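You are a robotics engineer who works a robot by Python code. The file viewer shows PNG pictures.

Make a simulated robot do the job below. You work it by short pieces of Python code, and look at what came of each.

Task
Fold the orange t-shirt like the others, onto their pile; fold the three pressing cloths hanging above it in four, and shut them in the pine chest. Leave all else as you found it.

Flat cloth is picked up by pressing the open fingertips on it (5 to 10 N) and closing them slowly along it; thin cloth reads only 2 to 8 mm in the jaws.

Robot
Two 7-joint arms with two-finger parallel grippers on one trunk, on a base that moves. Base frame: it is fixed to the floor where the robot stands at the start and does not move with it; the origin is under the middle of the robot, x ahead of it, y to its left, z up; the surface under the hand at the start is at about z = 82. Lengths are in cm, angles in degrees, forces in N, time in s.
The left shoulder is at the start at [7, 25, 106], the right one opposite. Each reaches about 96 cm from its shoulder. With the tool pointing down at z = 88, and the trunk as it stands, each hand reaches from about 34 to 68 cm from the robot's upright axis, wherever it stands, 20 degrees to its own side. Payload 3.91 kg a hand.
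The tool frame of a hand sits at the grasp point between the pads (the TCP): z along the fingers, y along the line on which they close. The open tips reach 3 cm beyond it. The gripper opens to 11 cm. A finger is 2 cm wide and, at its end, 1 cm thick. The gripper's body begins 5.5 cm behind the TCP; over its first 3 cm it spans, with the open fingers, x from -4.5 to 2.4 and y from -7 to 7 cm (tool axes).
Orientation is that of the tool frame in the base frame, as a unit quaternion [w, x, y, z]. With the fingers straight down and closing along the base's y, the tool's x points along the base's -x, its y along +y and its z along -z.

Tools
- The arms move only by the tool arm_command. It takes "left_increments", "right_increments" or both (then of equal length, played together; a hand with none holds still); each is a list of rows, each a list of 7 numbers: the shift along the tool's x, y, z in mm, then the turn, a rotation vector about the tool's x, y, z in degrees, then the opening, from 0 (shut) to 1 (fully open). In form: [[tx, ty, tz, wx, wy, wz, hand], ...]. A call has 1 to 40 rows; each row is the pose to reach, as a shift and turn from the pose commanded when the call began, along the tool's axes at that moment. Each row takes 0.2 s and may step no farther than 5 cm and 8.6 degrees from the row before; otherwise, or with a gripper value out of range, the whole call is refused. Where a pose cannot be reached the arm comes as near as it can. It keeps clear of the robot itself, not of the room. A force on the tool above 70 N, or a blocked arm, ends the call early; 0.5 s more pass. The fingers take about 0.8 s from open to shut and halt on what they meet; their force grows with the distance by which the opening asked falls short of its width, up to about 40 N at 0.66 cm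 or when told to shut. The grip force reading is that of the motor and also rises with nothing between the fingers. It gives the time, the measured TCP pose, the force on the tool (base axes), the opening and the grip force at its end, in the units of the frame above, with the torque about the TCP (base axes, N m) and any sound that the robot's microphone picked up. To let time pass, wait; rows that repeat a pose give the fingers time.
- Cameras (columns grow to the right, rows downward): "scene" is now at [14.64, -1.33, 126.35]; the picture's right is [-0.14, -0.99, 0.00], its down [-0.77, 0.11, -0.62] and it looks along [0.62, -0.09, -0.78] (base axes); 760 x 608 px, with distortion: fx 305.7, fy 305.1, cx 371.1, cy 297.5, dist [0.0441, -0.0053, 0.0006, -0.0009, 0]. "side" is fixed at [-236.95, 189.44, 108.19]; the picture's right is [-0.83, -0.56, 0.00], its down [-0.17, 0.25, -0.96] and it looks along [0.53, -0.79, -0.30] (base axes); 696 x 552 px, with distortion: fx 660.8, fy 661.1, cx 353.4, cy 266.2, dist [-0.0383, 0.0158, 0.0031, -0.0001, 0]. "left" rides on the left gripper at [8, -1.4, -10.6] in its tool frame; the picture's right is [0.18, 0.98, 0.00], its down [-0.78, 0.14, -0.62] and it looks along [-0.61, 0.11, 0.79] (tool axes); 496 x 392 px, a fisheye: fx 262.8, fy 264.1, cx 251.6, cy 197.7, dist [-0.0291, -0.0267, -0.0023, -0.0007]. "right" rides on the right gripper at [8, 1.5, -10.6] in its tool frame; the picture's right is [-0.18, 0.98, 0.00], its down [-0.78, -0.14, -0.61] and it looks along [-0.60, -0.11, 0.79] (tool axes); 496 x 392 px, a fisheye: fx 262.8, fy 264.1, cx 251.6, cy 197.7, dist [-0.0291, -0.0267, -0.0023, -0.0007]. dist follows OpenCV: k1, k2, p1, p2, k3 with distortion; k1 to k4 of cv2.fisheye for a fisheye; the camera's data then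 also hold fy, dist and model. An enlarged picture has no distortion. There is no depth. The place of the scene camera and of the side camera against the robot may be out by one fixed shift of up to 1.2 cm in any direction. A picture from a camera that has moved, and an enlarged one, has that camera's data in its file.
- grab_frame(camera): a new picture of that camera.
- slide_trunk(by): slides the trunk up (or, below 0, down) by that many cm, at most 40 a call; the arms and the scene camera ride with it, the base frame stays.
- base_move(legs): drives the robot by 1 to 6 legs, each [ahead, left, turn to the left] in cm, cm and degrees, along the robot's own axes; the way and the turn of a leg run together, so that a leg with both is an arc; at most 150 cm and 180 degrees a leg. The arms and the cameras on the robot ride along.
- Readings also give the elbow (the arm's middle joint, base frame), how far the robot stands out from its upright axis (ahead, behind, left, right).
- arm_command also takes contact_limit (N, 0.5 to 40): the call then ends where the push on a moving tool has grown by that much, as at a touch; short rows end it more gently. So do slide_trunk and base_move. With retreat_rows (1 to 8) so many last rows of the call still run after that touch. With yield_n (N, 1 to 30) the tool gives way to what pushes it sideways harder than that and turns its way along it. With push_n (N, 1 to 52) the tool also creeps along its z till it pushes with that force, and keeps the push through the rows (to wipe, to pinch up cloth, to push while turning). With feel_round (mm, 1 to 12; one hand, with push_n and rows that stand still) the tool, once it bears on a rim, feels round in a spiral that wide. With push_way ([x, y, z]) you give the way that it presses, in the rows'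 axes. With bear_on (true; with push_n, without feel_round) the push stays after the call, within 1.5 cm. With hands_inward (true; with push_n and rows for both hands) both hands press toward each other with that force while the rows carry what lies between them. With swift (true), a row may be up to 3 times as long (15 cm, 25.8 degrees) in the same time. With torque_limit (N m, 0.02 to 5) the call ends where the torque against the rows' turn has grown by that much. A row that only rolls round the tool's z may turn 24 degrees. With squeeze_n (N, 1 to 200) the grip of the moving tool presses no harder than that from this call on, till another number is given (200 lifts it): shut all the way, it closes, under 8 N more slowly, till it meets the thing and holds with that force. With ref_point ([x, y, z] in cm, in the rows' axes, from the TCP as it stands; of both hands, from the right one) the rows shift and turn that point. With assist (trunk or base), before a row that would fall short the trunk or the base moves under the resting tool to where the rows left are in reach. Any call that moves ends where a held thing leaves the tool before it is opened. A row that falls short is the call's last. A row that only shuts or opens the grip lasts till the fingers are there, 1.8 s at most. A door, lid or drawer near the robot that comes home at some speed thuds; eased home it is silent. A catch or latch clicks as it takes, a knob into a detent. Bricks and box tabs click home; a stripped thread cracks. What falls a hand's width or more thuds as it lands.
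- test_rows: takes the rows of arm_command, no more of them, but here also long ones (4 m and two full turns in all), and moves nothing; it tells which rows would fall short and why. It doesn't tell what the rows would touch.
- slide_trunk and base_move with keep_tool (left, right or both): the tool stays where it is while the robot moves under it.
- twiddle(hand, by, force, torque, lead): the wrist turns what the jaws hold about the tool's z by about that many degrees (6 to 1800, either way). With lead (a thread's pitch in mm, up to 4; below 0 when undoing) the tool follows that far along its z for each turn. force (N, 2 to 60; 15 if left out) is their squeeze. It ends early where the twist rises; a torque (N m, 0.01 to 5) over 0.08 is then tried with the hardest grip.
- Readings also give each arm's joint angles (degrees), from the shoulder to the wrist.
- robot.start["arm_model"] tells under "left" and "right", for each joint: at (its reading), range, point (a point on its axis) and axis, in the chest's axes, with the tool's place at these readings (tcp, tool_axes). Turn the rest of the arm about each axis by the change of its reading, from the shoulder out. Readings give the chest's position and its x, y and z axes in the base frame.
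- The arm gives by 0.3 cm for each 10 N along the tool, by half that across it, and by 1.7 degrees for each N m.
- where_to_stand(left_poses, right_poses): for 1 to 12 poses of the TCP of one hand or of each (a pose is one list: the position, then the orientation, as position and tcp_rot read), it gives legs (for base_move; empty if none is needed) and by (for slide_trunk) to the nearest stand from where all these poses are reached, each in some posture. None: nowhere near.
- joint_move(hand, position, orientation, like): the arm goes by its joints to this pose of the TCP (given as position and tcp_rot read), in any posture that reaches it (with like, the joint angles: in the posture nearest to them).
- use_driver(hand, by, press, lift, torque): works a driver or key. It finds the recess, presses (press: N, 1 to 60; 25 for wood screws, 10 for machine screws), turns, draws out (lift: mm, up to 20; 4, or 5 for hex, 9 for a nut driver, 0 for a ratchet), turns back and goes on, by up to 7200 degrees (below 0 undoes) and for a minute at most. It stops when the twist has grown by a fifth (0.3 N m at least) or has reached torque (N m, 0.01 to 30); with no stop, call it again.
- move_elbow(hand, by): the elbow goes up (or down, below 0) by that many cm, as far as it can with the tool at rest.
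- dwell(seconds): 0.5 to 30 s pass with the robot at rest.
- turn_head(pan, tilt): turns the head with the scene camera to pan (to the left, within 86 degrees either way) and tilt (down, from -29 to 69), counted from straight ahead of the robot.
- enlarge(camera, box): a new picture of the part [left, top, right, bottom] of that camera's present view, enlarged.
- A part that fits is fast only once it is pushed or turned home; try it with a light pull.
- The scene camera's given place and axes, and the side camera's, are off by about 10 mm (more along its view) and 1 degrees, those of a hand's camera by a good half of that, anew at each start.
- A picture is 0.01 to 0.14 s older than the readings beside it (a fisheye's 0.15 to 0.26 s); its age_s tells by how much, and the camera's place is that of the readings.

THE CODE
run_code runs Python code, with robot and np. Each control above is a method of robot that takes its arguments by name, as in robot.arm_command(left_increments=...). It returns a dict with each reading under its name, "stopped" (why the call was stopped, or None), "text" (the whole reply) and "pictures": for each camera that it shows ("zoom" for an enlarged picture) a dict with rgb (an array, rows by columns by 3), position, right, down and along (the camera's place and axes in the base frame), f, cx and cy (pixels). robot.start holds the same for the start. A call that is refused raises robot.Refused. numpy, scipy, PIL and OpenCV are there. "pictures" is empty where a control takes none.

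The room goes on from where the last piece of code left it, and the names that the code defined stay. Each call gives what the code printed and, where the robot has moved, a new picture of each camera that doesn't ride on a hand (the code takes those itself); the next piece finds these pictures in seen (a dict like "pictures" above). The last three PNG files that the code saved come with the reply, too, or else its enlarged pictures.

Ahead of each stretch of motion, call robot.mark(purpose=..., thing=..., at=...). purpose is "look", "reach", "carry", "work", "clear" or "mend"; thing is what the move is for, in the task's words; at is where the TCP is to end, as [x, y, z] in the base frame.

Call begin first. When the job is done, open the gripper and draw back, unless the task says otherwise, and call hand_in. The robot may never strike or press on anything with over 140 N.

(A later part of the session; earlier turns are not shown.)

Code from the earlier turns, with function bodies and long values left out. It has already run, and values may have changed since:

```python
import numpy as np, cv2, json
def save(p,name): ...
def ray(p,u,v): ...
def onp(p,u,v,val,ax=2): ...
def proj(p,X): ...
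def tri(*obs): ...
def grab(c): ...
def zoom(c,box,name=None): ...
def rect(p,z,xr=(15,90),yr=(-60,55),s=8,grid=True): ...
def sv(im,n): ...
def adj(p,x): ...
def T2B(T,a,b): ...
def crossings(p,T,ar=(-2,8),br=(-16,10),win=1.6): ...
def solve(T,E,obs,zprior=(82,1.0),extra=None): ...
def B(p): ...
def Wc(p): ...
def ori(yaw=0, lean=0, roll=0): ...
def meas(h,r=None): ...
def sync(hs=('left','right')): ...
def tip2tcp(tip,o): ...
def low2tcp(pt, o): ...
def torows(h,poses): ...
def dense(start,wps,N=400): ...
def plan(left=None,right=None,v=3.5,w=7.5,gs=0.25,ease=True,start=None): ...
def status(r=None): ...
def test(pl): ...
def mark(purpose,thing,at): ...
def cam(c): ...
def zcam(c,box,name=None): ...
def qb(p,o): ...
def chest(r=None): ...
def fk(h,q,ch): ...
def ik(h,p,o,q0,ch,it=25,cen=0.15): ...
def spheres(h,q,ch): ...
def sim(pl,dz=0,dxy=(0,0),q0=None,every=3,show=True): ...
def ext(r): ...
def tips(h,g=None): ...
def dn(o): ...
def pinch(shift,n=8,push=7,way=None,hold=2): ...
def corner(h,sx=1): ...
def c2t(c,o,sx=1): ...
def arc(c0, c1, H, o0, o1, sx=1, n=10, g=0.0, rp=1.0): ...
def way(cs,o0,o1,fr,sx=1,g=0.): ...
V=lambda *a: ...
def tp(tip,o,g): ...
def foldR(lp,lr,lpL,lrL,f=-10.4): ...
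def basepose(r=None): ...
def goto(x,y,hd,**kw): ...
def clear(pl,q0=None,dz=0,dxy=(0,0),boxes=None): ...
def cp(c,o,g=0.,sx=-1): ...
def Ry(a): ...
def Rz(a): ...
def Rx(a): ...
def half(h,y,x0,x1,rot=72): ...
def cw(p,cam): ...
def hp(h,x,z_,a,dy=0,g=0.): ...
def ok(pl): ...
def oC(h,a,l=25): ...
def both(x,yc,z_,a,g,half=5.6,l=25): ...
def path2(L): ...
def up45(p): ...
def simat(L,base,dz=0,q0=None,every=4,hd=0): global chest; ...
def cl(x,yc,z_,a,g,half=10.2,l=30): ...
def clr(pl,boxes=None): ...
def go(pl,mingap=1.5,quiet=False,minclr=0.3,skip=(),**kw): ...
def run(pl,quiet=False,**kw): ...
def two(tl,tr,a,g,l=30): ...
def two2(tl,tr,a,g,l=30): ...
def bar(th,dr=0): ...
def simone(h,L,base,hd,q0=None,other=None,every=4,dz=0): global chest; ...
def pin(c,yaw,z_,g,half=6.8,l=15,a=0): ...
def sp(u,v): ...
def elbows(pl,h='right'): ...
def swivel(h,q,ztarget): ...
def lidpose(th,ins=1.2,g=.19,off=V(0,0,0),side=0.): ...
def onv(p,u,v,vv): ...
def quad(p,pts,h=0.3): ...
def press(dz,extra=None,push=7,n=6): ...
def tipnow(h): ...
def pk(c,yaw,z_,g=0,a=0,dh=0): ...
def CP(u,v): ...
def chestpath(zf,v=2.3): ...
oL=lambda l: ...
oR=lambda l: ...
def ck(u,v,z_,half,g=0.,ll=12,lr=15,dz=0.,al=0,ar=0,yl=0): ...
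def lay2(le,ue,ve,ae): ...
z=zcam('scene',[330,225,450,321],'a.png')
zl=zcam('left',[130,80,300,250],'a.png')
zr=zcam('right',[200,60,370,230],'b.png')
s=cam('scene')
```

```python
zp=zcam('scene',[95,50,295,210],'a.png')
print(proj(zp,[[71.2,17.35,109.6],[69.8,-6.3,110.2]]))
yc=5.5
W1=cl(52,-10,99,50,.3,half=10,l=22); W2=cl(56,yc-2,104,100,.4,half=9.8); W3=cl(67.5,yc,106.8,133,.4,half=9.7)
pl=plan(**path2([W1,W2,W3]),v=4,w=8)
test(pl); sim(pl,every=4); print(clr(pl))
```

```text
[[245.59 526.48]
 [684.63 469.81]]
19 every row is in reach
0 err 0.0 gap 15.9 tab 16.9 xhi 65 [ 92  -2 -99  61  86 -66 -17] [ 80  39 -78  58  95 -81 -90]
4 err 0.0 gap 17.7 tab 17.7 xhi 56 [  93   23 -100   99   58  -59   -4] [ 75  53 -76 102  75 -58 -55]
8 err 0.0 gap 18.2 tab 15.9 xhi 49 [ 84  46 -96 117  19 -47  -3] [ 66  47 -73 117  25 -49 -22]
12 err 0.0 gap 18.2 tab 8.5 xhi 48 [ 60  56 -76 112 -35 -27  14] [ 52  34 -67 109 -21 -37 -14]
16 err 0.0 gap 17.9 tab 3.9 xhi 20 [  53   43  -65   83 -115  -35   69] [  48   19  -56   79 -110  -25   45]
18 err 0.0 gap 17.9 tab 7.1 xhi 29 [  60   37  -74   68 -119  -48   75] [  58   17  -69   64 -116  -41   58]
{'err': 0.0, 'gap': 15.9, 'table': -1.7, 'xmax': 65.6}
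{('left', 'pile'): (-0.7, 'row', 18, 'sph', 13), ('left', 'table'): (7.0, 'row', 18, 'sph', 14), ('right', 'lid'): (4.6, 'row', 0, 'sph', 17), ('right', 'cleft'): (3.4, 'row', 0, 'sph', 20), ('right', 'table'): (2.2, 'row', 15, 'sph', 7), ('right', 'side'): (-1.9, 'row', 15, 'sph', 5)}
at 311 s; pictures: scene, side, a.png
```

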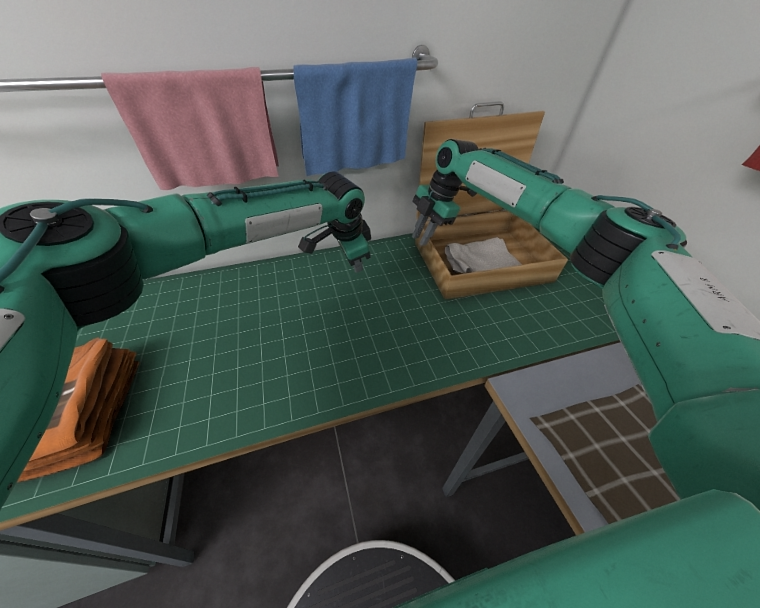

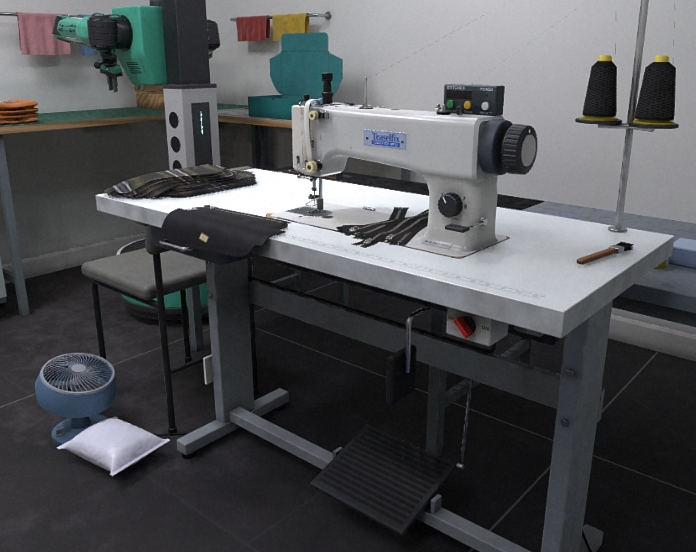

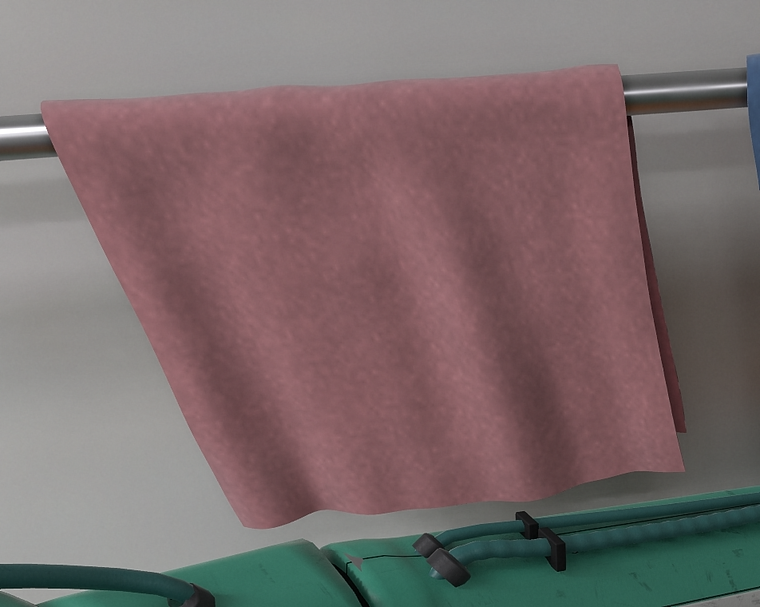

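```python
elbows(pl)
```

```text
at 311 s; pictures: none, as the robot has not moved
```

```python
def appr(l,x1=58,x2=62,z2=103,yc=5.5,half=9.7):
    return plan(**path2([cl(x1,-12,98,45,.3,half=10,l=20),cl(x2,yc-4,z2,95,.4,half=half,l=l),cl(67.5,yc,106.8,133,.4,half=half,l=l)]),v=4,w=8)
def ext_(pl,wp,**kw):
    st={h:pl[h][-1] for h in pl}; p2=plan(**path2(wp),start=st,**kw); return {h:pl[h]+p2[h] for h in pl}
for l_ in (30,24,18):
    pl=appr(l_); full=ext_(pl,[cl(70.8,5.5,111.6,135,.4,half=9.7,l=l_)])
    print(l_); test(full); sim(full,every=100); print({k:v for k,v in clr(full).items() if v[0]<5})
    print(elbows(full).round()[::3].tolist())
```

```text
30
23 every row is in reach
0 err 0.0 gap 15.9 tab 16.9 xhi 65 [ 91  -3 -99  60  86 -66 -18] [ 81  39 -78  57  95 -81 -90]
22 err 0.0 gap 17.9 tab 1.3 xhi 68 [ 43   4   2  62 -50  44 -45] [ 46  -7 -12  57 -34  33 -67]
{'err': 0.0, 'gap': 15.9, 'table': -4.3, 'xmax': 68.3}
{('left', 'pile'): (-3.1, 'row', 14, 'sph', 10), ('left', 'table'): (0.1, 'row', 16, 'sph', 7), ('right', 'lid'): (4.3, 'row', 0, 'sph', 17), ('right', 'cleft'): (3.5, 'row', 0, 'sph', 20), ('right', 'table'): (0.5, 'row', 15, 'sph', 7), ('right', 'side'): (-0.7, 'row', 14, 'sph', 5)}
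[[24.0, -53.0, 112.0], [20.0, -58.0, 111.0], [20.0, -57.0, 109.0], [21.0, -54.0, 104.0], [20.0, -48.0, 96.0], [15.0, -29.0, 85.0], [18.0, -22.0, 88.0], [21.0, -24.0, 91.0]]
24
23 every row is in reach
0 err 0.0 gap 15.9 tab 16.9 xhi 65 [ 91  -2 -99  60  86 -66 -18] [ 81  39 -78  57  95 -81 -90]
22 err 0.0 gap 17.6 tab 10.6 xhi 67 [  65   33  -75   64 -112  -49   71] [  64   12  -71   58 -109  -45   55]
{'err': 0.0, 'gap': 15.9, 'table': 0.3, 'xmax': 67.3}
{('left', 'pile'): (-1.1, 'row', 18, 'sph', 11), ('right', 'lid'): (4.3, 'row', 0, 'sph', 17), ('right', 'cleft'): (3.5, 'row', 0, 'sph', 20), ('right', 'table'): (2.4, 'row', 15, 'sph', 5), ('right', 'side'): (0.1, 'row', 15, 'sph', 5)}
[[24.0, -53.0, 112.0], [20.0, -58.0, 111.0], [20.0, -57.0, 109.0], [21.0, -53.0, 103.0], [21.0, -47.0, 96.0], [19.0, -37.0, 89.0], [25.0, -37.0, 96.0], [27.0, -36.0, 100.0]]
18
23 every row is in reach
0 err 0.0 gap 15.9 tab 16.9 xhi 65 [ 91  -2 -99  60  86 -66 -18] [ 81  39 -78  57  95 -81 -90]
22 err 0.0 gap 17.3 tab 10.1 xhi 64 [  64   32  -75   65 -103  -51   63] [  63   10  -72   57 -101  -49   48]
{'err': 0.0, 'gap': 15.9, 'table': 4.4, 'xmax': 66.5}
{('left', 'pile'): (-0.8, 'row', 18, 'sph', 11), ('right', 'lid'): (4.3, 'row', 0, 'sph', 17), ('right', 'cleft'): (3.5, 'row', 0, 'sph', 20), ('right', 'table'): (4.7, 'row', 15, 'sph', 5), ('right', 'side'): (4.2, 'row', 15, 'sph', 5)}
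[[24.0, -53.0, 112.0], [20.0, -58.0, 111.0], [20.0, -57.0, 109.0], [22.0, -52.0, 103.0], [22.0, -46.0, 97.0], [22.0, -40.0, 93.0], [25.0, -36.0, 96.0], [28.0, -35.0, 100.0]]
at 311 s; pictures: scene, side
```

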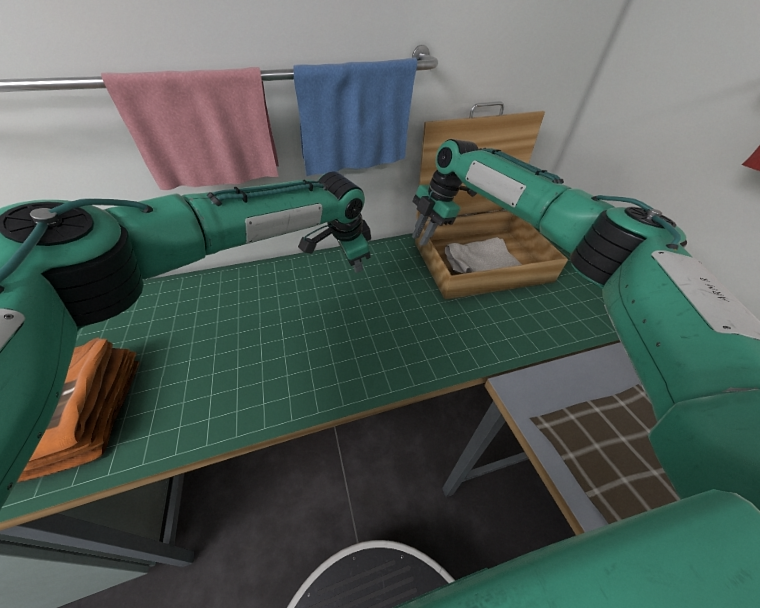

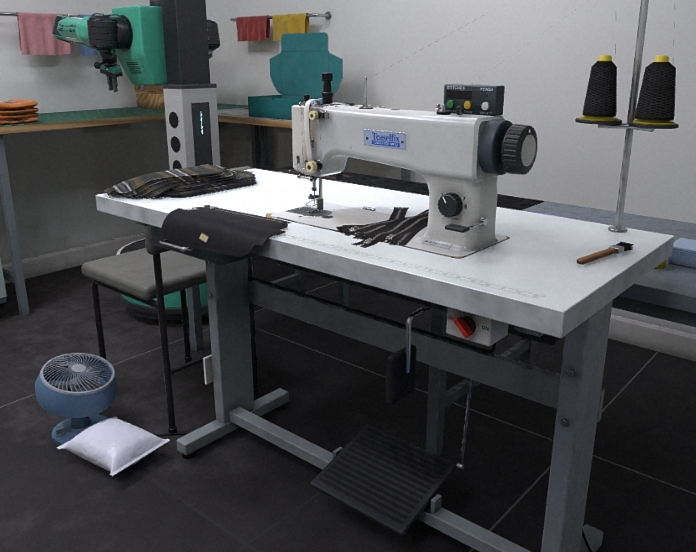

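```python
def appr(l,yc=5.5,half=9.7,ac=132):
    return plan(**path2([cl(58,-12,99,45,.3,half=10,l=l),cl(62,yc-4,106,95,.4,half=half,l=l),cl(67.3,yc,108.8,ac,.4,half=half,l=l)]),v=4,w=8)
def rest(l,y0=5.5,y1=-8,HF=10.05):
    ys=lambda t:y0+(y1-y0)*t
    return [cl(62,ys(0),116,112,0,HF,l),cl(47,ys(0),124,78,0,HF,l),cl(38,ys(.4),128,60,0,HF,l),cl(33,ys(.9),129.5,55,0,HF,l),cl(32.5,y1,125,55,0,HF,l),cl(33.5,y1,120,52,0,HF,l),cl(39,y1,115,46,0,HF,l),cl(55,y1,100.5,32,0,HF,l),cl(48,y1,92,38,0,HF,l),cl(37,y1,83.4,45,0,HF,l)]
for l_ in (20,15,10):
    pl=appr(l_); full=ext_(pl,[cl(70.8,5.5,111.6,133,.4,half=9.7,l=l_)]); full=ext_(full,rest(l_))
    print(l_); sim(full,every=8); print({k:v for k,v in clr(full).items() if v[0]<5})
```

```text
20
0 err 0.0 gap 15.9 tab 17.0 xhi 65 [ 91  -2 -99  60  86 -66 -18] [ 81  39 -78  57  95 -81 -90]
8 err 0.0 gap 17.9 tab 17.2 xhi 55 [ 85  40 -93 106  22 -47  -7] [ 70  42 -74 107  25 -49 -24]
16 err 0.0 gap 17.4 tab 5.2 xhi 58 [ 54  39 -65  83 -95 -37  51] [ 51  16 -59  77 -91 -34  29]
24 err 0.0 gap 17.8 tab 8.7 xhi 63 [ 61  39 -68  81 -92 -36  52] [ 58  16 -62  75 -86 -34  28]
32 err 0.0 gap 18.1 tab 22.7 xhi 40 [101  65 -79 132  45 -55 -21] [ 79  24 -56 125  26 -88 -26]
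40 err 0.0 gap 18.1 tab 29.6 xhi 31 [114  43 -82 139  67 -78   3] [ 97  54 -63 141  69 -82 -12]
48 err 0.0 gap 18.1 tab 23.4 xhi 56 [ 92  36 -90 102  68 -59 -24] [ 82  44 -77 104  69 -64 -35]
56 err 0.0 gap 18.1 tab 3.2 xhi 27 [ 62  43 -94 127  15 -64   1] [ 53  54 -83 129  17 -57  -9]
57 err 0.0 gap 18.1 tab 2.5 xhi 26 [ 60  43 -93 128  12 -65   2] [ 51  54 -83 130  15 -57  -8]
{'err': 0.0, 'gap': 15.9, 'table': 2.5, 'xmax': 66.5}
{('left', 'pile'): (0.5, 'row', 18, 'sph', 11), ('left', 'table'): (1.1, 'row', 57, 'sph', 20), ('right', 'lid'): (4.3, 'row', 0, 'sph', 17), ('right', 'cleft'): (3.5, 'row', 0, 'sph', 20), ('right', 'side'): (4.3, 'row', 15, 'sph', 5), ('right', 'table'): (1.1, 'row', 57, 'sph', 20)}
15
0 err 0.0 gap 15.8 tab 17.0 xhi 65 [ 92  -3 -99  60  86 -67 -18] [ 81  39 -78  57  95 -81 -90]
8 err 0.0 gap 16.6 tab 17.4 xhi 55 [ 87  38 -96 106  22 -53  -3] [ 72  40 -77 107  23 -55 -19]
16 err 0.0 gap 16.2 tab 8.6 xhi 58 [ 61  40 -77  84 -82 -48  44] [ 58  17 -71  77 -79 -47  26]
24 err 0.0 gap 16.6 tab 10.6 xhi 62 [ 64  39 -74  82 -81 -43  45] [ 61  15 -69  74 -77 -44  25]
32 err 0.0 gap 16.9 tab 22.4 xhi 39 [ 98  62 -75 133  42 -64 -19] [ 79  20 -56 124  22 -95 -27]
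40 err 0.0 gap 16.9 tab 30.3 xhi 31 [117  40 -84 138  68 -82   6] [105  52 -71 141  69 -85  -7]
48 err 0.0 gap 16.9 tab 23.6 xhi 55 [ 94  34 -92 102  67 -63 -20] [ 88  42 -84 104  67 -66 -30]
56 err 0.0 gap 16.9 tab 3.4 xhi 28 [ 65  40 -97 127  15 -71   5] [ 59  52 -90 130  16 -64  -4]
57 err 0.0 gap 16.9 tab 2.7 xhi 28 [ 63  40 -97 128  13 -72   5] [ 57  52 -90 131  13 -64  -3]
{'err': 0.0, 'gap': 15.8, 'table': 2.7, 'xmax': 66.4}
{('left', 'pile'): (1.2, 'row', 18, 'sph', 11), ('left', 'table'): (1.1, 'row', 57, 'sph', 20), ('right', 'lid'): (4.3, 'row', 0, 'sph', 17), ('right', 'cleft'): (3.5, 'row', 0, 'sph', 20), ('right', 'table'): (1.1, 'row', 57, 'sph', 20)}
10
0 err 0.0 gap 15.7 tab 17.0 xhi 65 [ 92  -3 -99  60  86 -67 -18] [ 81  39 -78  57  94 -81 -90]
8 err 0.0 gap 14.6 tab 17.4 xhi 55 [ 89  35 -98 106  22 -60  -1] [ 75  39 -80 107  21 -62 -16]
16 err 0.0 gap 14.2 tab 9.6 xhi 58 [ 66  39 -85  85 -73 -56  41] [ 63  16 -80  76 -70 -57  25]
24 err 0.0 gap 14.6 tab 12.3 xhi 61 [ 66  38 -79  83 -73 -50  40] [ 64  14 -75  73 -71 -53  24]
32 err 0.0 gap 15.0 tab 22.2 xhi 39 [ 97  58 -72 133  40 -73 -18] [  79   17  -56  123   18 -102  -27]
40 err 0.0 gap 15.0 tab 31.1 xhi 31 [121  36 -87 137  69 -86   9] [113  49 -79 141  70 -87  -2]
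48 err 0.0 gap 15.0 tab 23.7 xhi 55 [ 97  32 -95 101  66 -67 -17] [ 93  40 -90 104  66 -68 -25]
56 err 0.0 gap 15.0 tab 3.5 xhi 31 [  69   36 -100  126   16  -78    8] [ 64  48 -95 130  15 -71   1]
57 err 0.0 gap 15.0 tab 2.8 xhi 30 [  67   36 -100  127   14  -79    8] [ 62  49 -95 131  13 -71   1]
{'err': 0.0, 'gap': 14.2, 'table': 2.8, 'xmax': 66.4}
{('left', 'pile'): (2.1, 'row', 18, 'sph', 10), ('left', 'table'): (1.1, 'row', 57, 'sph', 20), ('right', 'lid'): (4.3, 'row', 0, 'sph', 17), ('right', 'cleft'): (3.5, 'row', 0, 'sph', 20), ('right', 'table'): (1.1, 'row', 57, 'sph', 20)}
at 311 s; pictures: none, as the robot has not moved
```

```python
LC=16
pl=appr(LC)
mark('reach','pink pressing cloth',pl['right'][-1][0])
n1=14
p1={h:pl[h][:n1] for h in pl}; p2={h:pl[h][n1:] for h in pl}
print(len(pl['left']),elbows(pl,'left').round()[n1-1:].tolist(),elbows(pl,'right').round()[n1-1:].tolist())
go(p1)
print(clr(p2)); print(elbows(p2,'left').round().tolist(),elbows(p2,'right').round().tolist())
```

```text
19 [[20.0, 48.0, 107.0], [20.0, 47.0, 105.0], [20.0, 46.0, 104.0], [21.0, 45.0, 103.0], [22.0, 43.0, 102.0], [22.0, 42.0, 102.0]] [[24.0, -45.0, 99.0], [24.0, -43.0, 97.0], [24.0, -41.0, 96.0], [25.0, -39.0, 97.0], [26.0, -38.0, 97.0], [26.0, -37.0, 98.0]]
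gap 15.8 {('right', 'cleft'): (3.5, 0, 20)}
left p [ 59.98  13.09 105.99] z [ 0.94 -0.28  0.2 ] F [-0.63 -0.67 -0.1 ] open 4.32 gf 0.1 q [  85   44 -106  102  -40  -52   32] elb [ 22.  47. 115.]
right p [ 59.99  -7.91 106.17] z [0.94 0.28 0.19] F [ 0.88  0.19 -0.8 ] open 4.47 gf 0.1 q [ 59  26 -71  97 -36 -47  -2] elb [ 24. -46.  99.]
t 314.7 stopped None
{('left', 'pile'): (2.4, 'row', 4, 'sph', 12), ('left', 'table'): (7.8, 'row', 4, 'sph', 14), ('right', 'side'): (7.8, 'row', 1, 'sph', 5), ('right', 'table'): (7.8, 'row', 4, 'sph', 14)}
[[22.0, 47.0, 112.0], [22.0, 46.0, 111.0], [23.0, 45.0, 109.0], [24.0, 44.0, 108.0], [24.0, 43.0, 107.0]] [[24.0, -43.0, 98.0], [24.0, -41.0, 97.0], [25.0, -39.0, 97.0], [26.0, -38.0, 98.0], [26.0, -37.0, 98.0]]
at 315 s; pictures: scene, side
```

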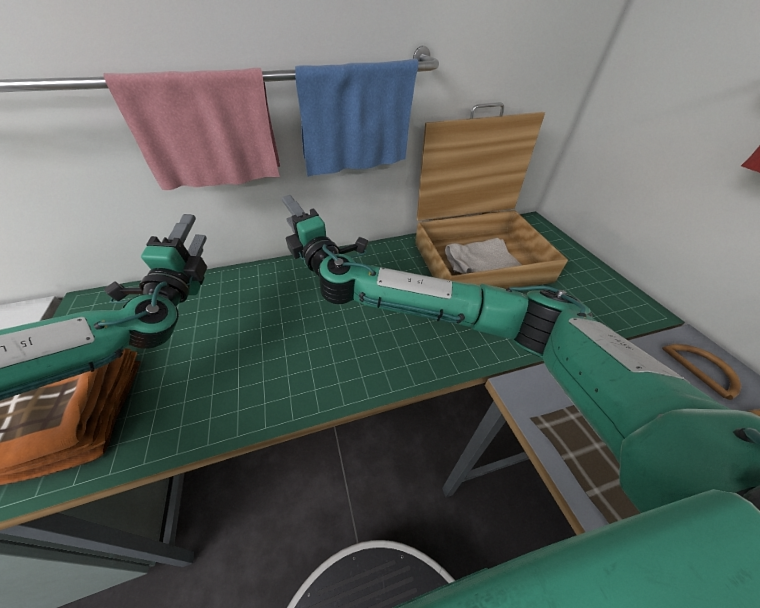

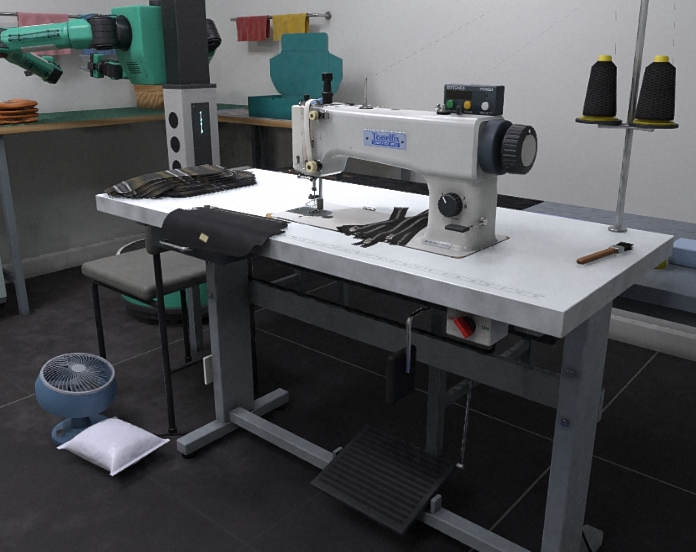

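```python
l0=cam('left'); r0=cam('right')
zl0=zcam('left',[130,20,370,260]); zr0=zcam('right',[130,20,370,260])
go(p2)
l=cam('left'); r_=cam('right'); sv(np.vstack([np.hstack([l0['rgb'],r0['rgb']]),np.hstack([l['rgb'],r_['rgb']])]),'a.png')
zl=zcam('left',[150,20,390,260]); zr=zcam('right',[110,20,350,260])
sv(np.vstack([np.hstack([zl0['rgb'],zr0['rgb']]),np.hstack([zl['rgb'],zr['rgb']])]),'b.png')
```

```text
gap 16.5 {('left', 'pile'): (2.4, 4, 12)}
left p [ 65.12  16.06 106.87] z [ 0.72 -0.28  0.64] F [-0.19 -0.12 -0.2 ] open 4.32 gf 0.2 q [  78   36 -105   76  -77  -67   55] elb [ 25.  43. 110.]
right p [ 65.14  -4.92 106.93] z [0.71 0.28 0.64] F [ 2.02 -0.09 -0.9 ] open 4.47 gf 0.0 q [ 60  14 -74  68 -92 -52  38] elb [ 26. -37.  99.]
t 316.2 stopped None
at 316 s; pictures: scene, side, a.png, b.png
```

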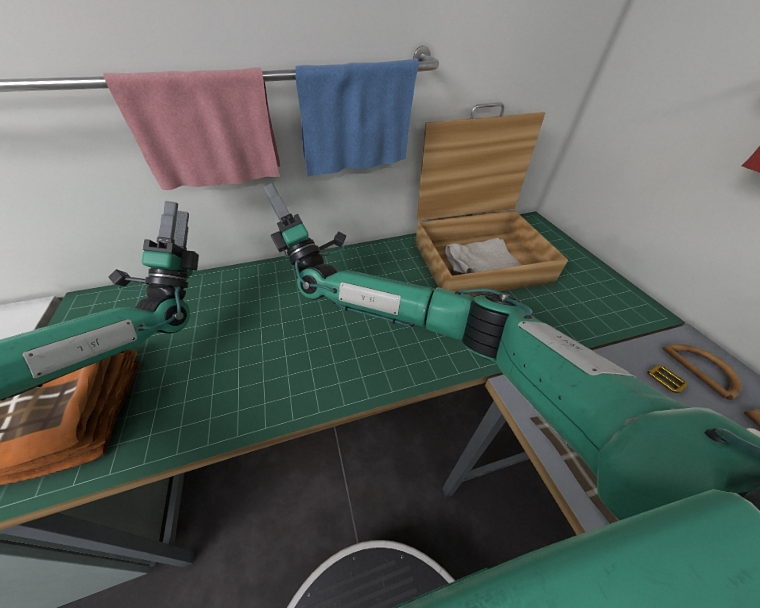

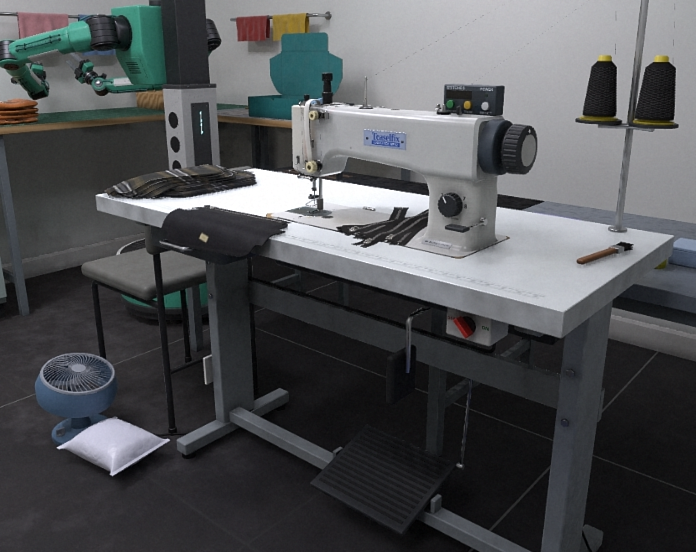

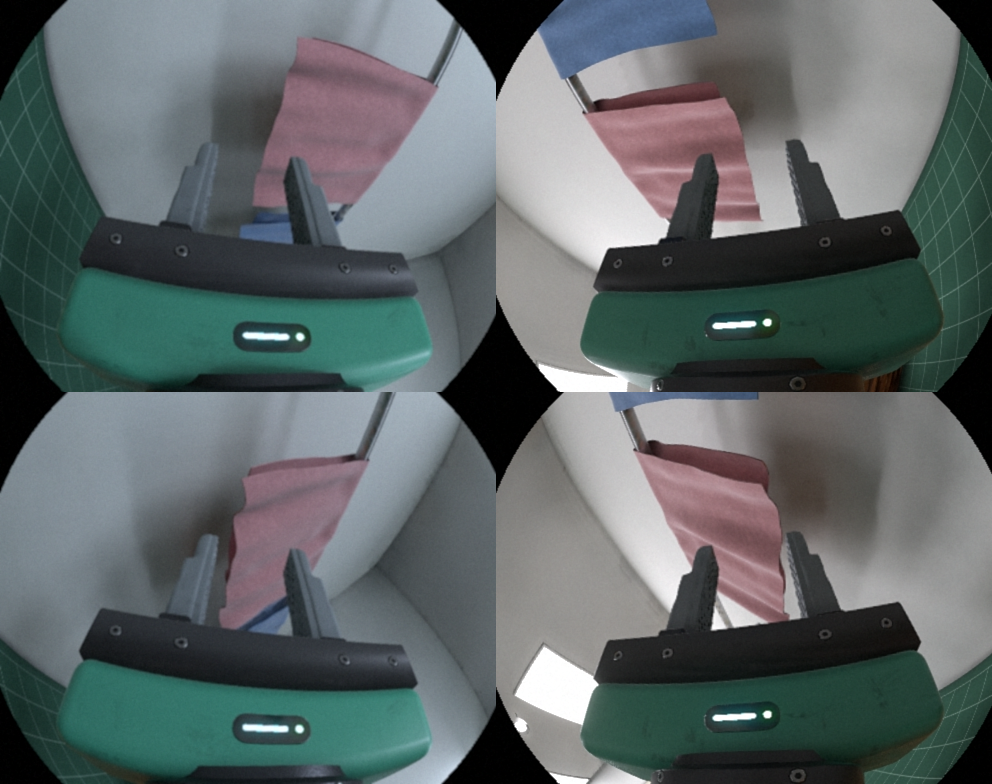

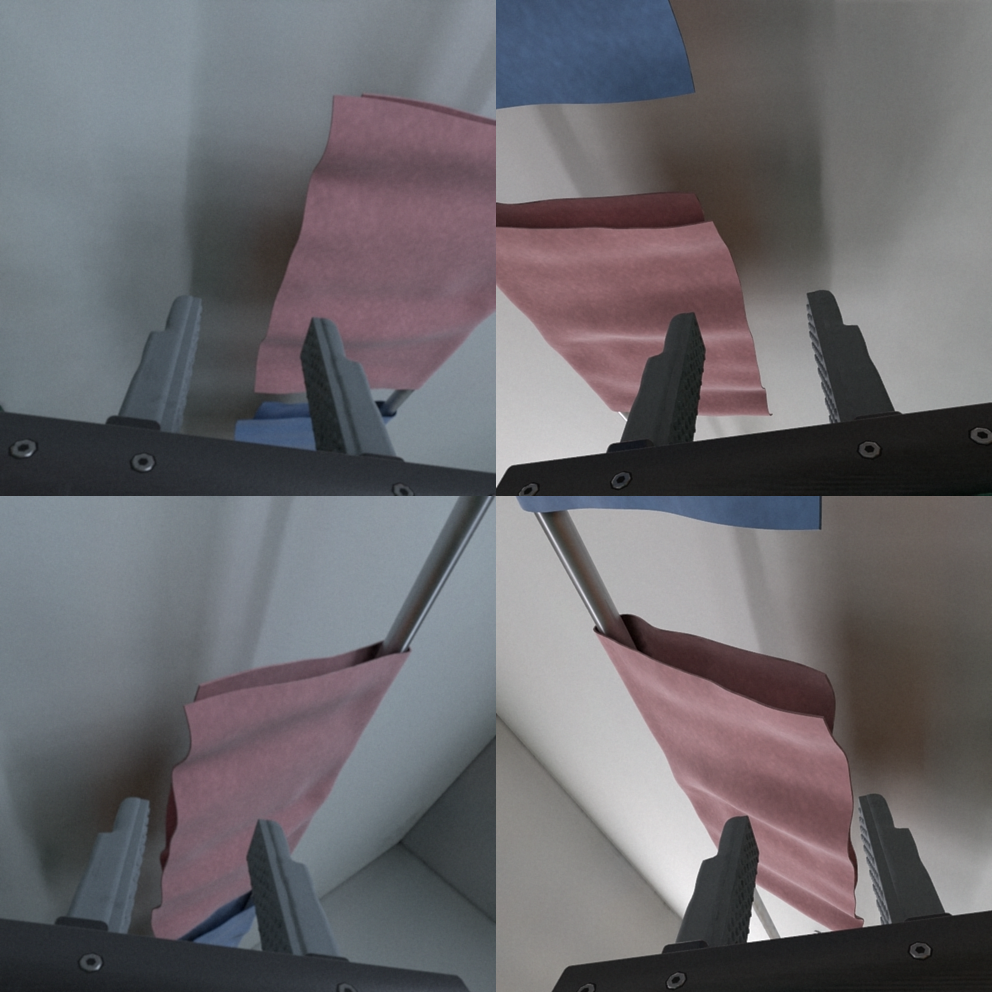

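```python
zp=zcam('scene',[95,50,295,210],'a.png')
print('fBL',tri((zl0,333,97),(zl,185,208)),tri((zl0,333,97),(zl,185,208),(zp,250,526)))
print('bBL',tri((zl0,362,95),(zl,199,190)))
print('fBR',tri((zr0,216,222),(zr,326,221)),tri((zr0,216,222),(zr,326,221),(zp,690,470)))
print('bBR',tri((zr0,199,195),(zr,330,178)))
zl2=zcam('left',[215,55,295,135]); zr2=zcam('right',[225,50,305,130])
sv(np.hstack([zl2['rgb'],zr2['rgb']]),'b.png')
```

```text
fBL (array([ 71.44,  17.85, 110.42]), [0.16, 0.16]) (array([ 71.12,  17.8 , 110.04]), [0.14, 0.46, 0.57])
bBL (array([ 72.62,  17.7 , 112.21]), [0.1, 0.1])
fBR (array([ 70.79,  -6.77, 110.07]), [0.02, 0.02]) (array([ 70.81,  -6.59, 110.02]), [0.14, 0.19, 0.33])
bBR (array([ 72.99,  -7.18, 111.45]), [0.04, 0.04])
at 316 s; pictures: a.png, b.png
```

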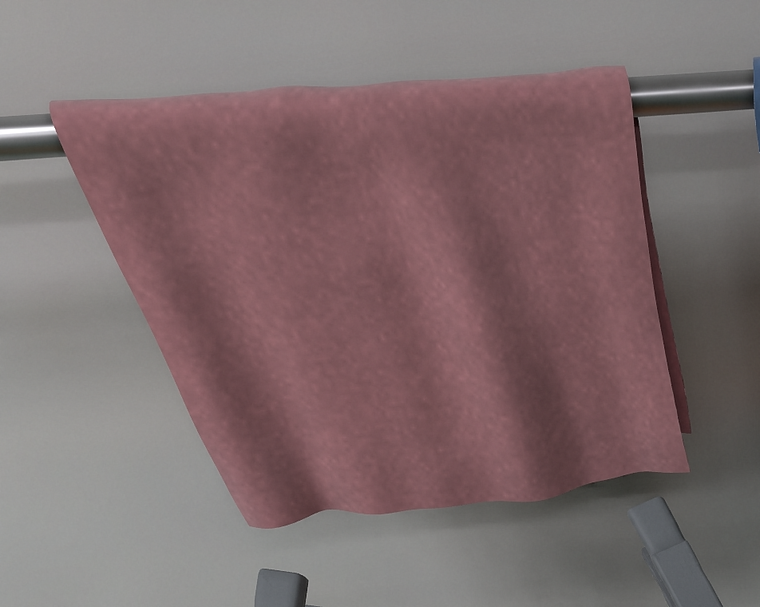

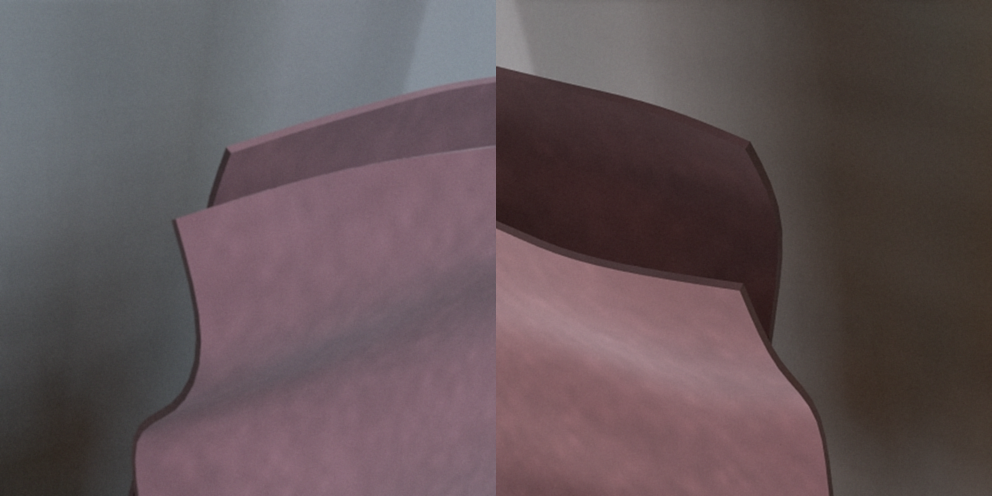

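```python
for uv in [(176,220),(190,280),(198,340),(190,385),(160,415),(137,440)]: print('L front',onp(zl2,*uv,110.3))
for uv in [(228,150),(208,208)]: print('L back',onp(zl2,*uv,112.1))
for uv in [(247,285),(270,335),(300,385),(322,420),(333,490)]: print('R front',onp(zr2,*uv,110.07))
for uv in [(254,143),(280,200),(285,250),(278,335)]: print('R back',onp(zr2,*uv,111.45))
for uv in [(250,526),(272,528),(300,520),(330,510)]: print('S',onp(zp,*uv,109.7))
```

```text
L front [ 71.22  18.07 110.3 ]
L front [ 70.8   17.54 110.3 ]
L front [ 70.48  16.91 110.3 ]
L front [ 70.47  16.26 110.3 ]
L front [ 70.92  15.46 110.3 ]
L front [ 71.29  14.77 110.3 ]
L back [ 72.43  17.94 112.1 ]
L back [ 72.6   17.05 112.1 ]
R front [ 70.89  -6.75 110.07]
R front [ 71.21  -5.84 110.07]
R front [ 71.73  -4.72 110.07]
R front [ 72.15  -3.84 110.07]
R front [ 72.27  -2.44 110.07]
R back [ 72.98  -7.24 111.45]
R back [ 73.4   -6.23 111.45]
R back [ 73.4   -5.48 111.45]
R back [ 73.03  -4.31 111.45]
S [ 71.    17.34 109.7 ]
S [ 70.4   16.15 109.7 ]
S [ 70.96  14.81 109.7 ]
S [ 71.76  13.36 109.7 ]
at 316 s; pictures: none, as the robot has not moved
```

```python
TL=V(70.6,15.9,112.1); TR=V(71.5,-5.1,111.95)
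pl=plan(**path2([two(TL,TR,133,.4,l=LC)]),v=2,w=6)
go(pl)
zl2=zcam('left',[180,70,330,220]); zr2=zcam('right',[180,70,330,220])
sv(np.hstack([zl2['rgb'],zr2['rgb']]),'b.png'); print(tipnow('left'),tipnow('right'))
```

```text
gap 16.7 {('left', 'pile'): (2.9, 0, 12)}
left p [ 68.5   16.77 110.06] z [ 0.7  -0.28  0.65] F [-0.43 -0.65  0.  ] open 4.32 gf 0.1 q [  80   34 -104   70  -78  -64   59] elb [ 26.  41. 111.]
right p [ 69.48  -5.87 110.05] z [0.7  0.27 0.66] F [ 2.21  0.03 -1.  ] open 4.47 gf 0.0 q [ 65  12 -74  59 -94 -50  45] elb [ 28. -36. 101.]
t 317.6 stopped None
[ 70.61  15.94 112.02] [ 71.59  -5.05 112.02]
at 318 s; pictures: scene, side, b.png
```

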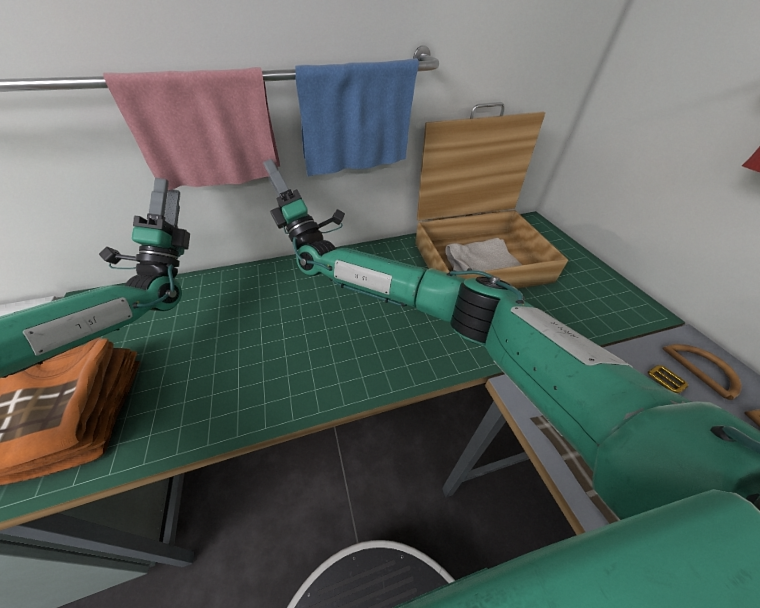

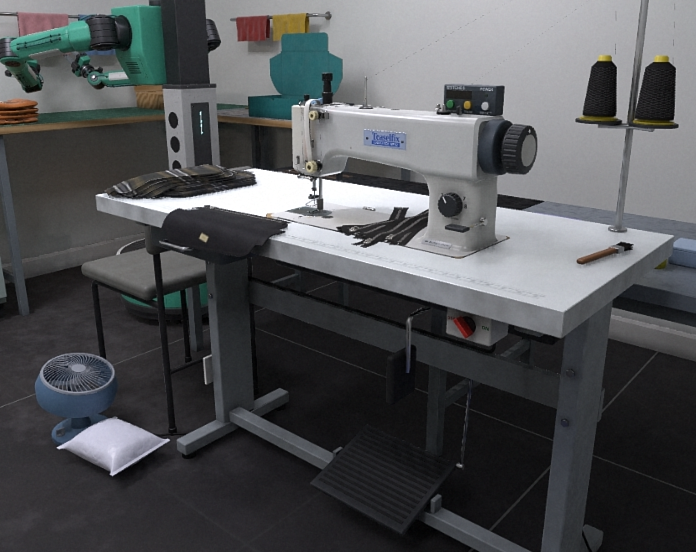

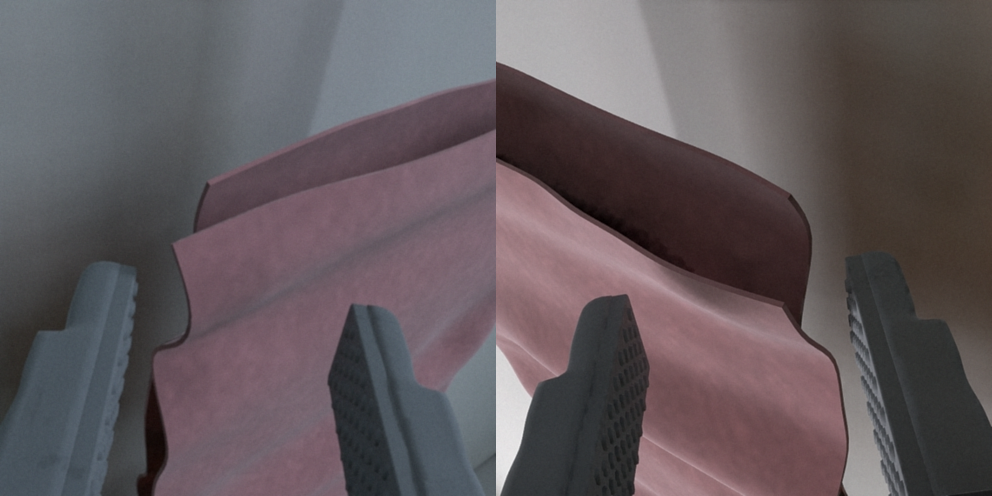

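```python
pl=plan(**path2([two(TL,TR,133,0.,l=LC)]),gs=.1,ease=False)
for h in pl: pl[h]+=[pl[h][-1]]*2
go(pl)
zl2=zcam('left',[180,70,330,220]); zr2=zcam('right',[180,70,330,220])
sv(np.hstack([zl2['rgb'],zr2['rgb']]),'b.png')
```

```text
gap 18.2 {}
left p [ 68.51  16.78 110.05] z [ 0.7  -0.27  0.66] F [-0.37 -0.34 -0.1 ] open 0.17 gf 39.8 q [  80   34 -103   69  -79  -64   60] elb [ 26.  41. 111.]
right p [ 69.43  -5.82 110.02] z [0.71 0.28 0.65] F [ 2.12 -0.08 -0.9 ] open 0.2 gf 26.6 q [ 65  12 -74  59 -93 -50  45] elb [ 28. -36. 101.]
t 324.8 stopped None
at 325 s; pictures: scene, side, b.png
```

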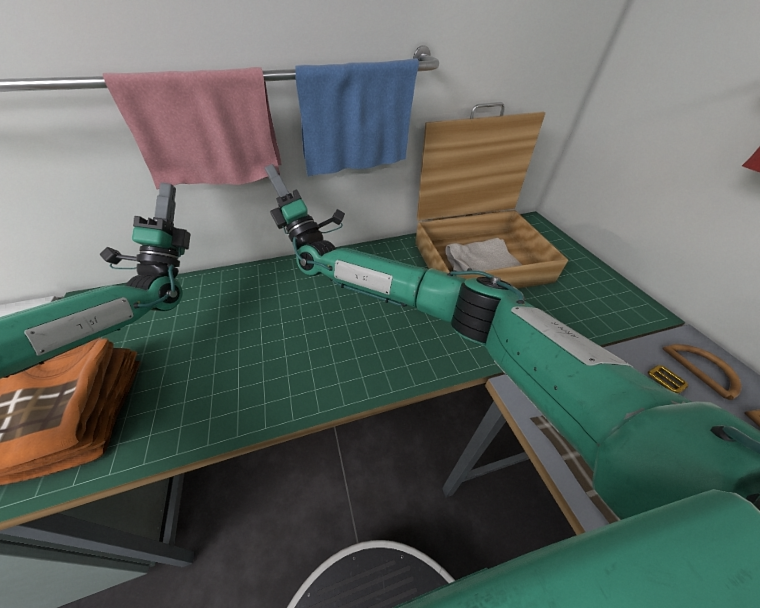

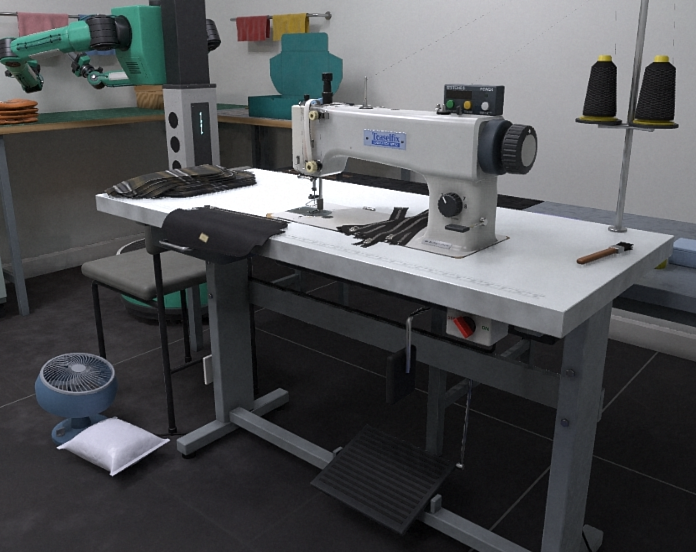

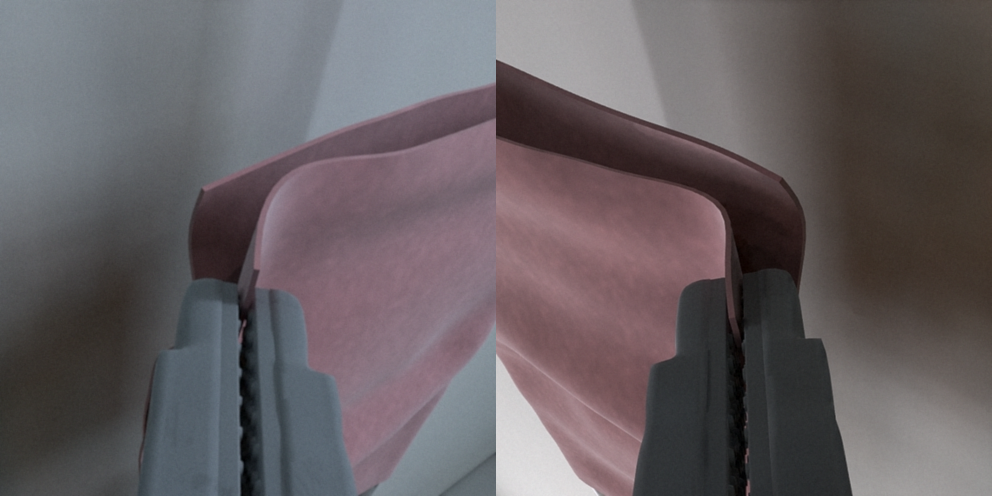

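```python
HF=10.6
pl=plan(**path2([cl(62,5.4,116,112,0,HF,LC),cl(47,5.4,124,78,0,HF,LC),cl(38,5.2,128,60,0,HF,LC),cl(33,4.5,129.5,55,0,HF,LC)]),v=3,w=7)
mark('carry','pink pressing cloth',pl['right'][-1][0])
go(pl)
s=cam('scene'); sv(s['rgb'],'a.png')
l=cam('left'); r_=cam('right'); sv(np.hstack([l['rgb'],r_['rgb']]),'b.png')
```

```text
gap 18.2 {}
left p [ 30.66  16.14 131.07] z [ 0.79 -0.28 -0.55] F [-0.33 -0.64 -0.6 ] open 0.17 gf 40.3 q [ 149   63 -104  135   89  -66  -19] elb [  3.  56. 134.]
right p [ 30.7   -6.84 131.27] z [ 0.79  0.27 -0.55] F [ 0.09  0.11 -0.6 ] open 0.2 gf 27.5 q [ 101   22  -54  128   65 -108   -6] elb [ 29. -43. 126.]
t 329.3 stopped None
at 330 s; pictures: scene, side, a.png, b.png
```

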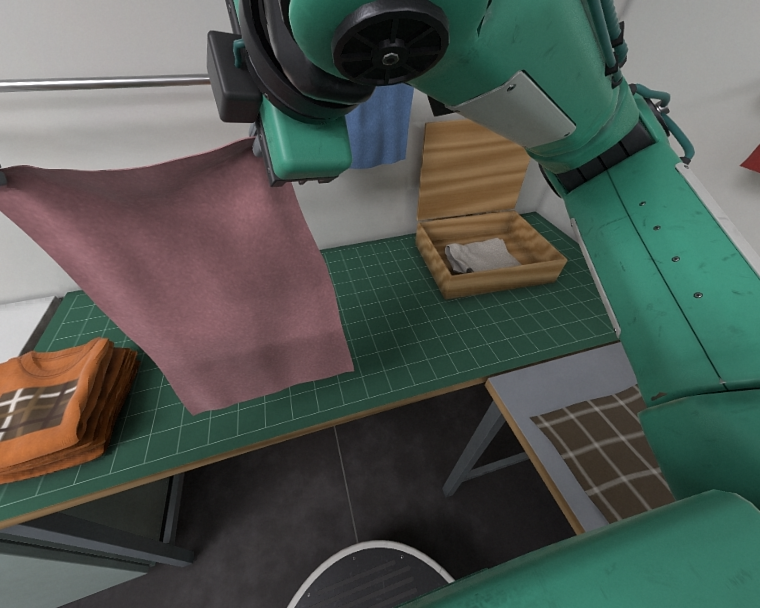

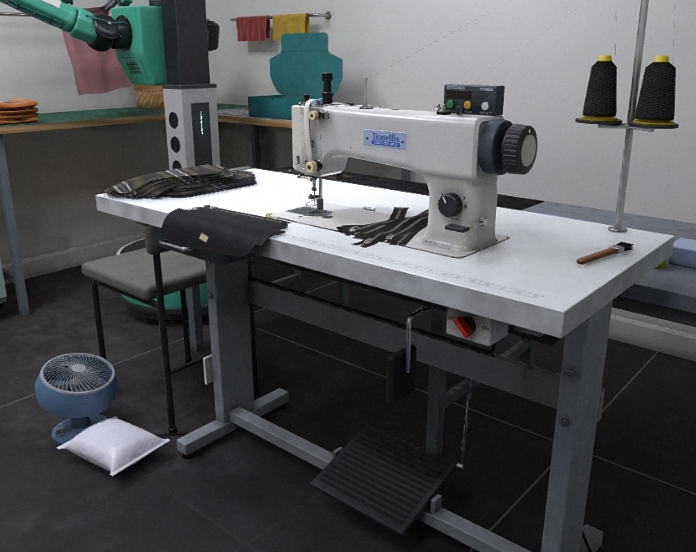

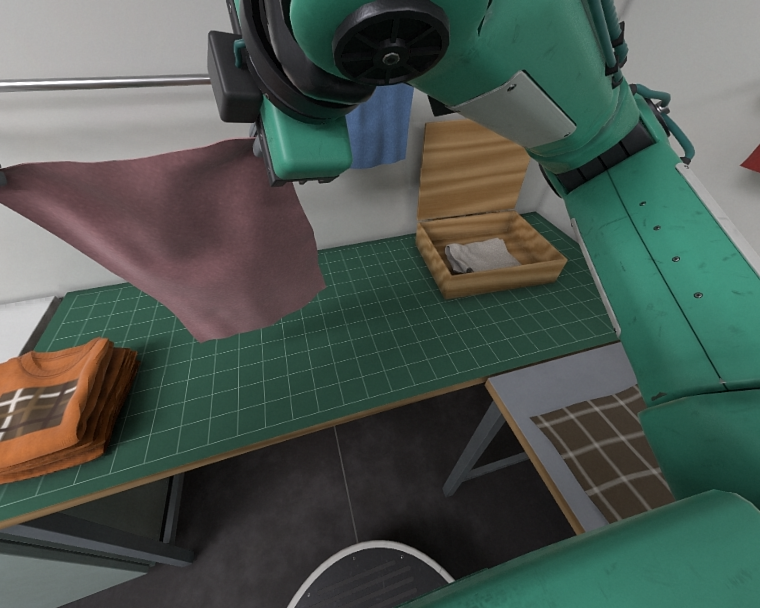

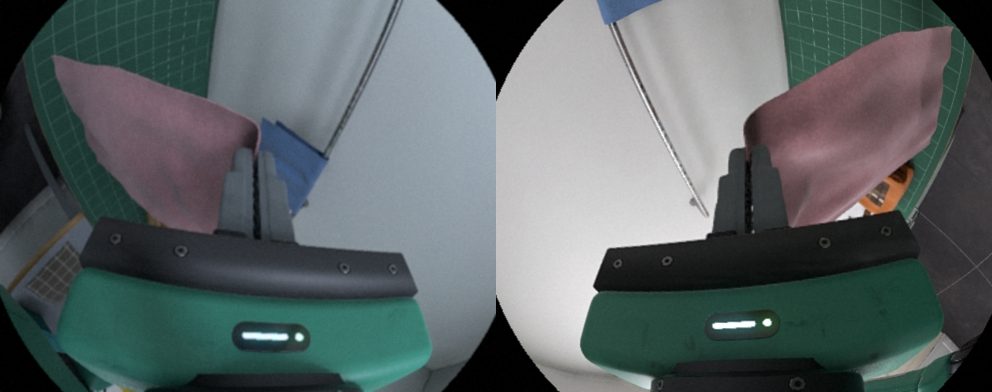

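```python
pl=plan(**path2([cl(32.7,-2,127.5,55,0,HF,LC),cl(32.5,-8,125,55,0,HF,LC)]),v=1.5,w=7)
mark('work','pink pressing cloth',pl['right'][-1][0])
go(pl)
ims=[]
for i in range(3):
    s=cam('scene'); ims.append(s['rgb'][150:520,100:600]); print(s.get('age_s'))
sv(np.vstack(ims),'a.png')
l=cam('left'); r_=cam('right'); sv(np.hstack([l['rgb'],r_['rgb']]),'b.png')
```

```text
gap 18.3 {}
left p [ 30.07   3.53 126.68] z [ 0.79 -0.28 -0.55] F [-0.63 -0.67 -0.4 ] open 0.17 gf 40.1 q [ 144   41 -104  137   77  -65    8] elb [ 11.  45. 143.]
right p [ 30.16 -19.35 126.75] z [ 0.79  0.27 -0.55] F [-0.04  0.4  -0.6 ] open 0.2 gf 27.1 q [101  50 -57 140  72 -92 -11] elb [ 18. -59. 124.]
t 333.4 stopped None
0.016
0.03
0.02
at 334 s; pictures: scene, side, a.png, b.png
```

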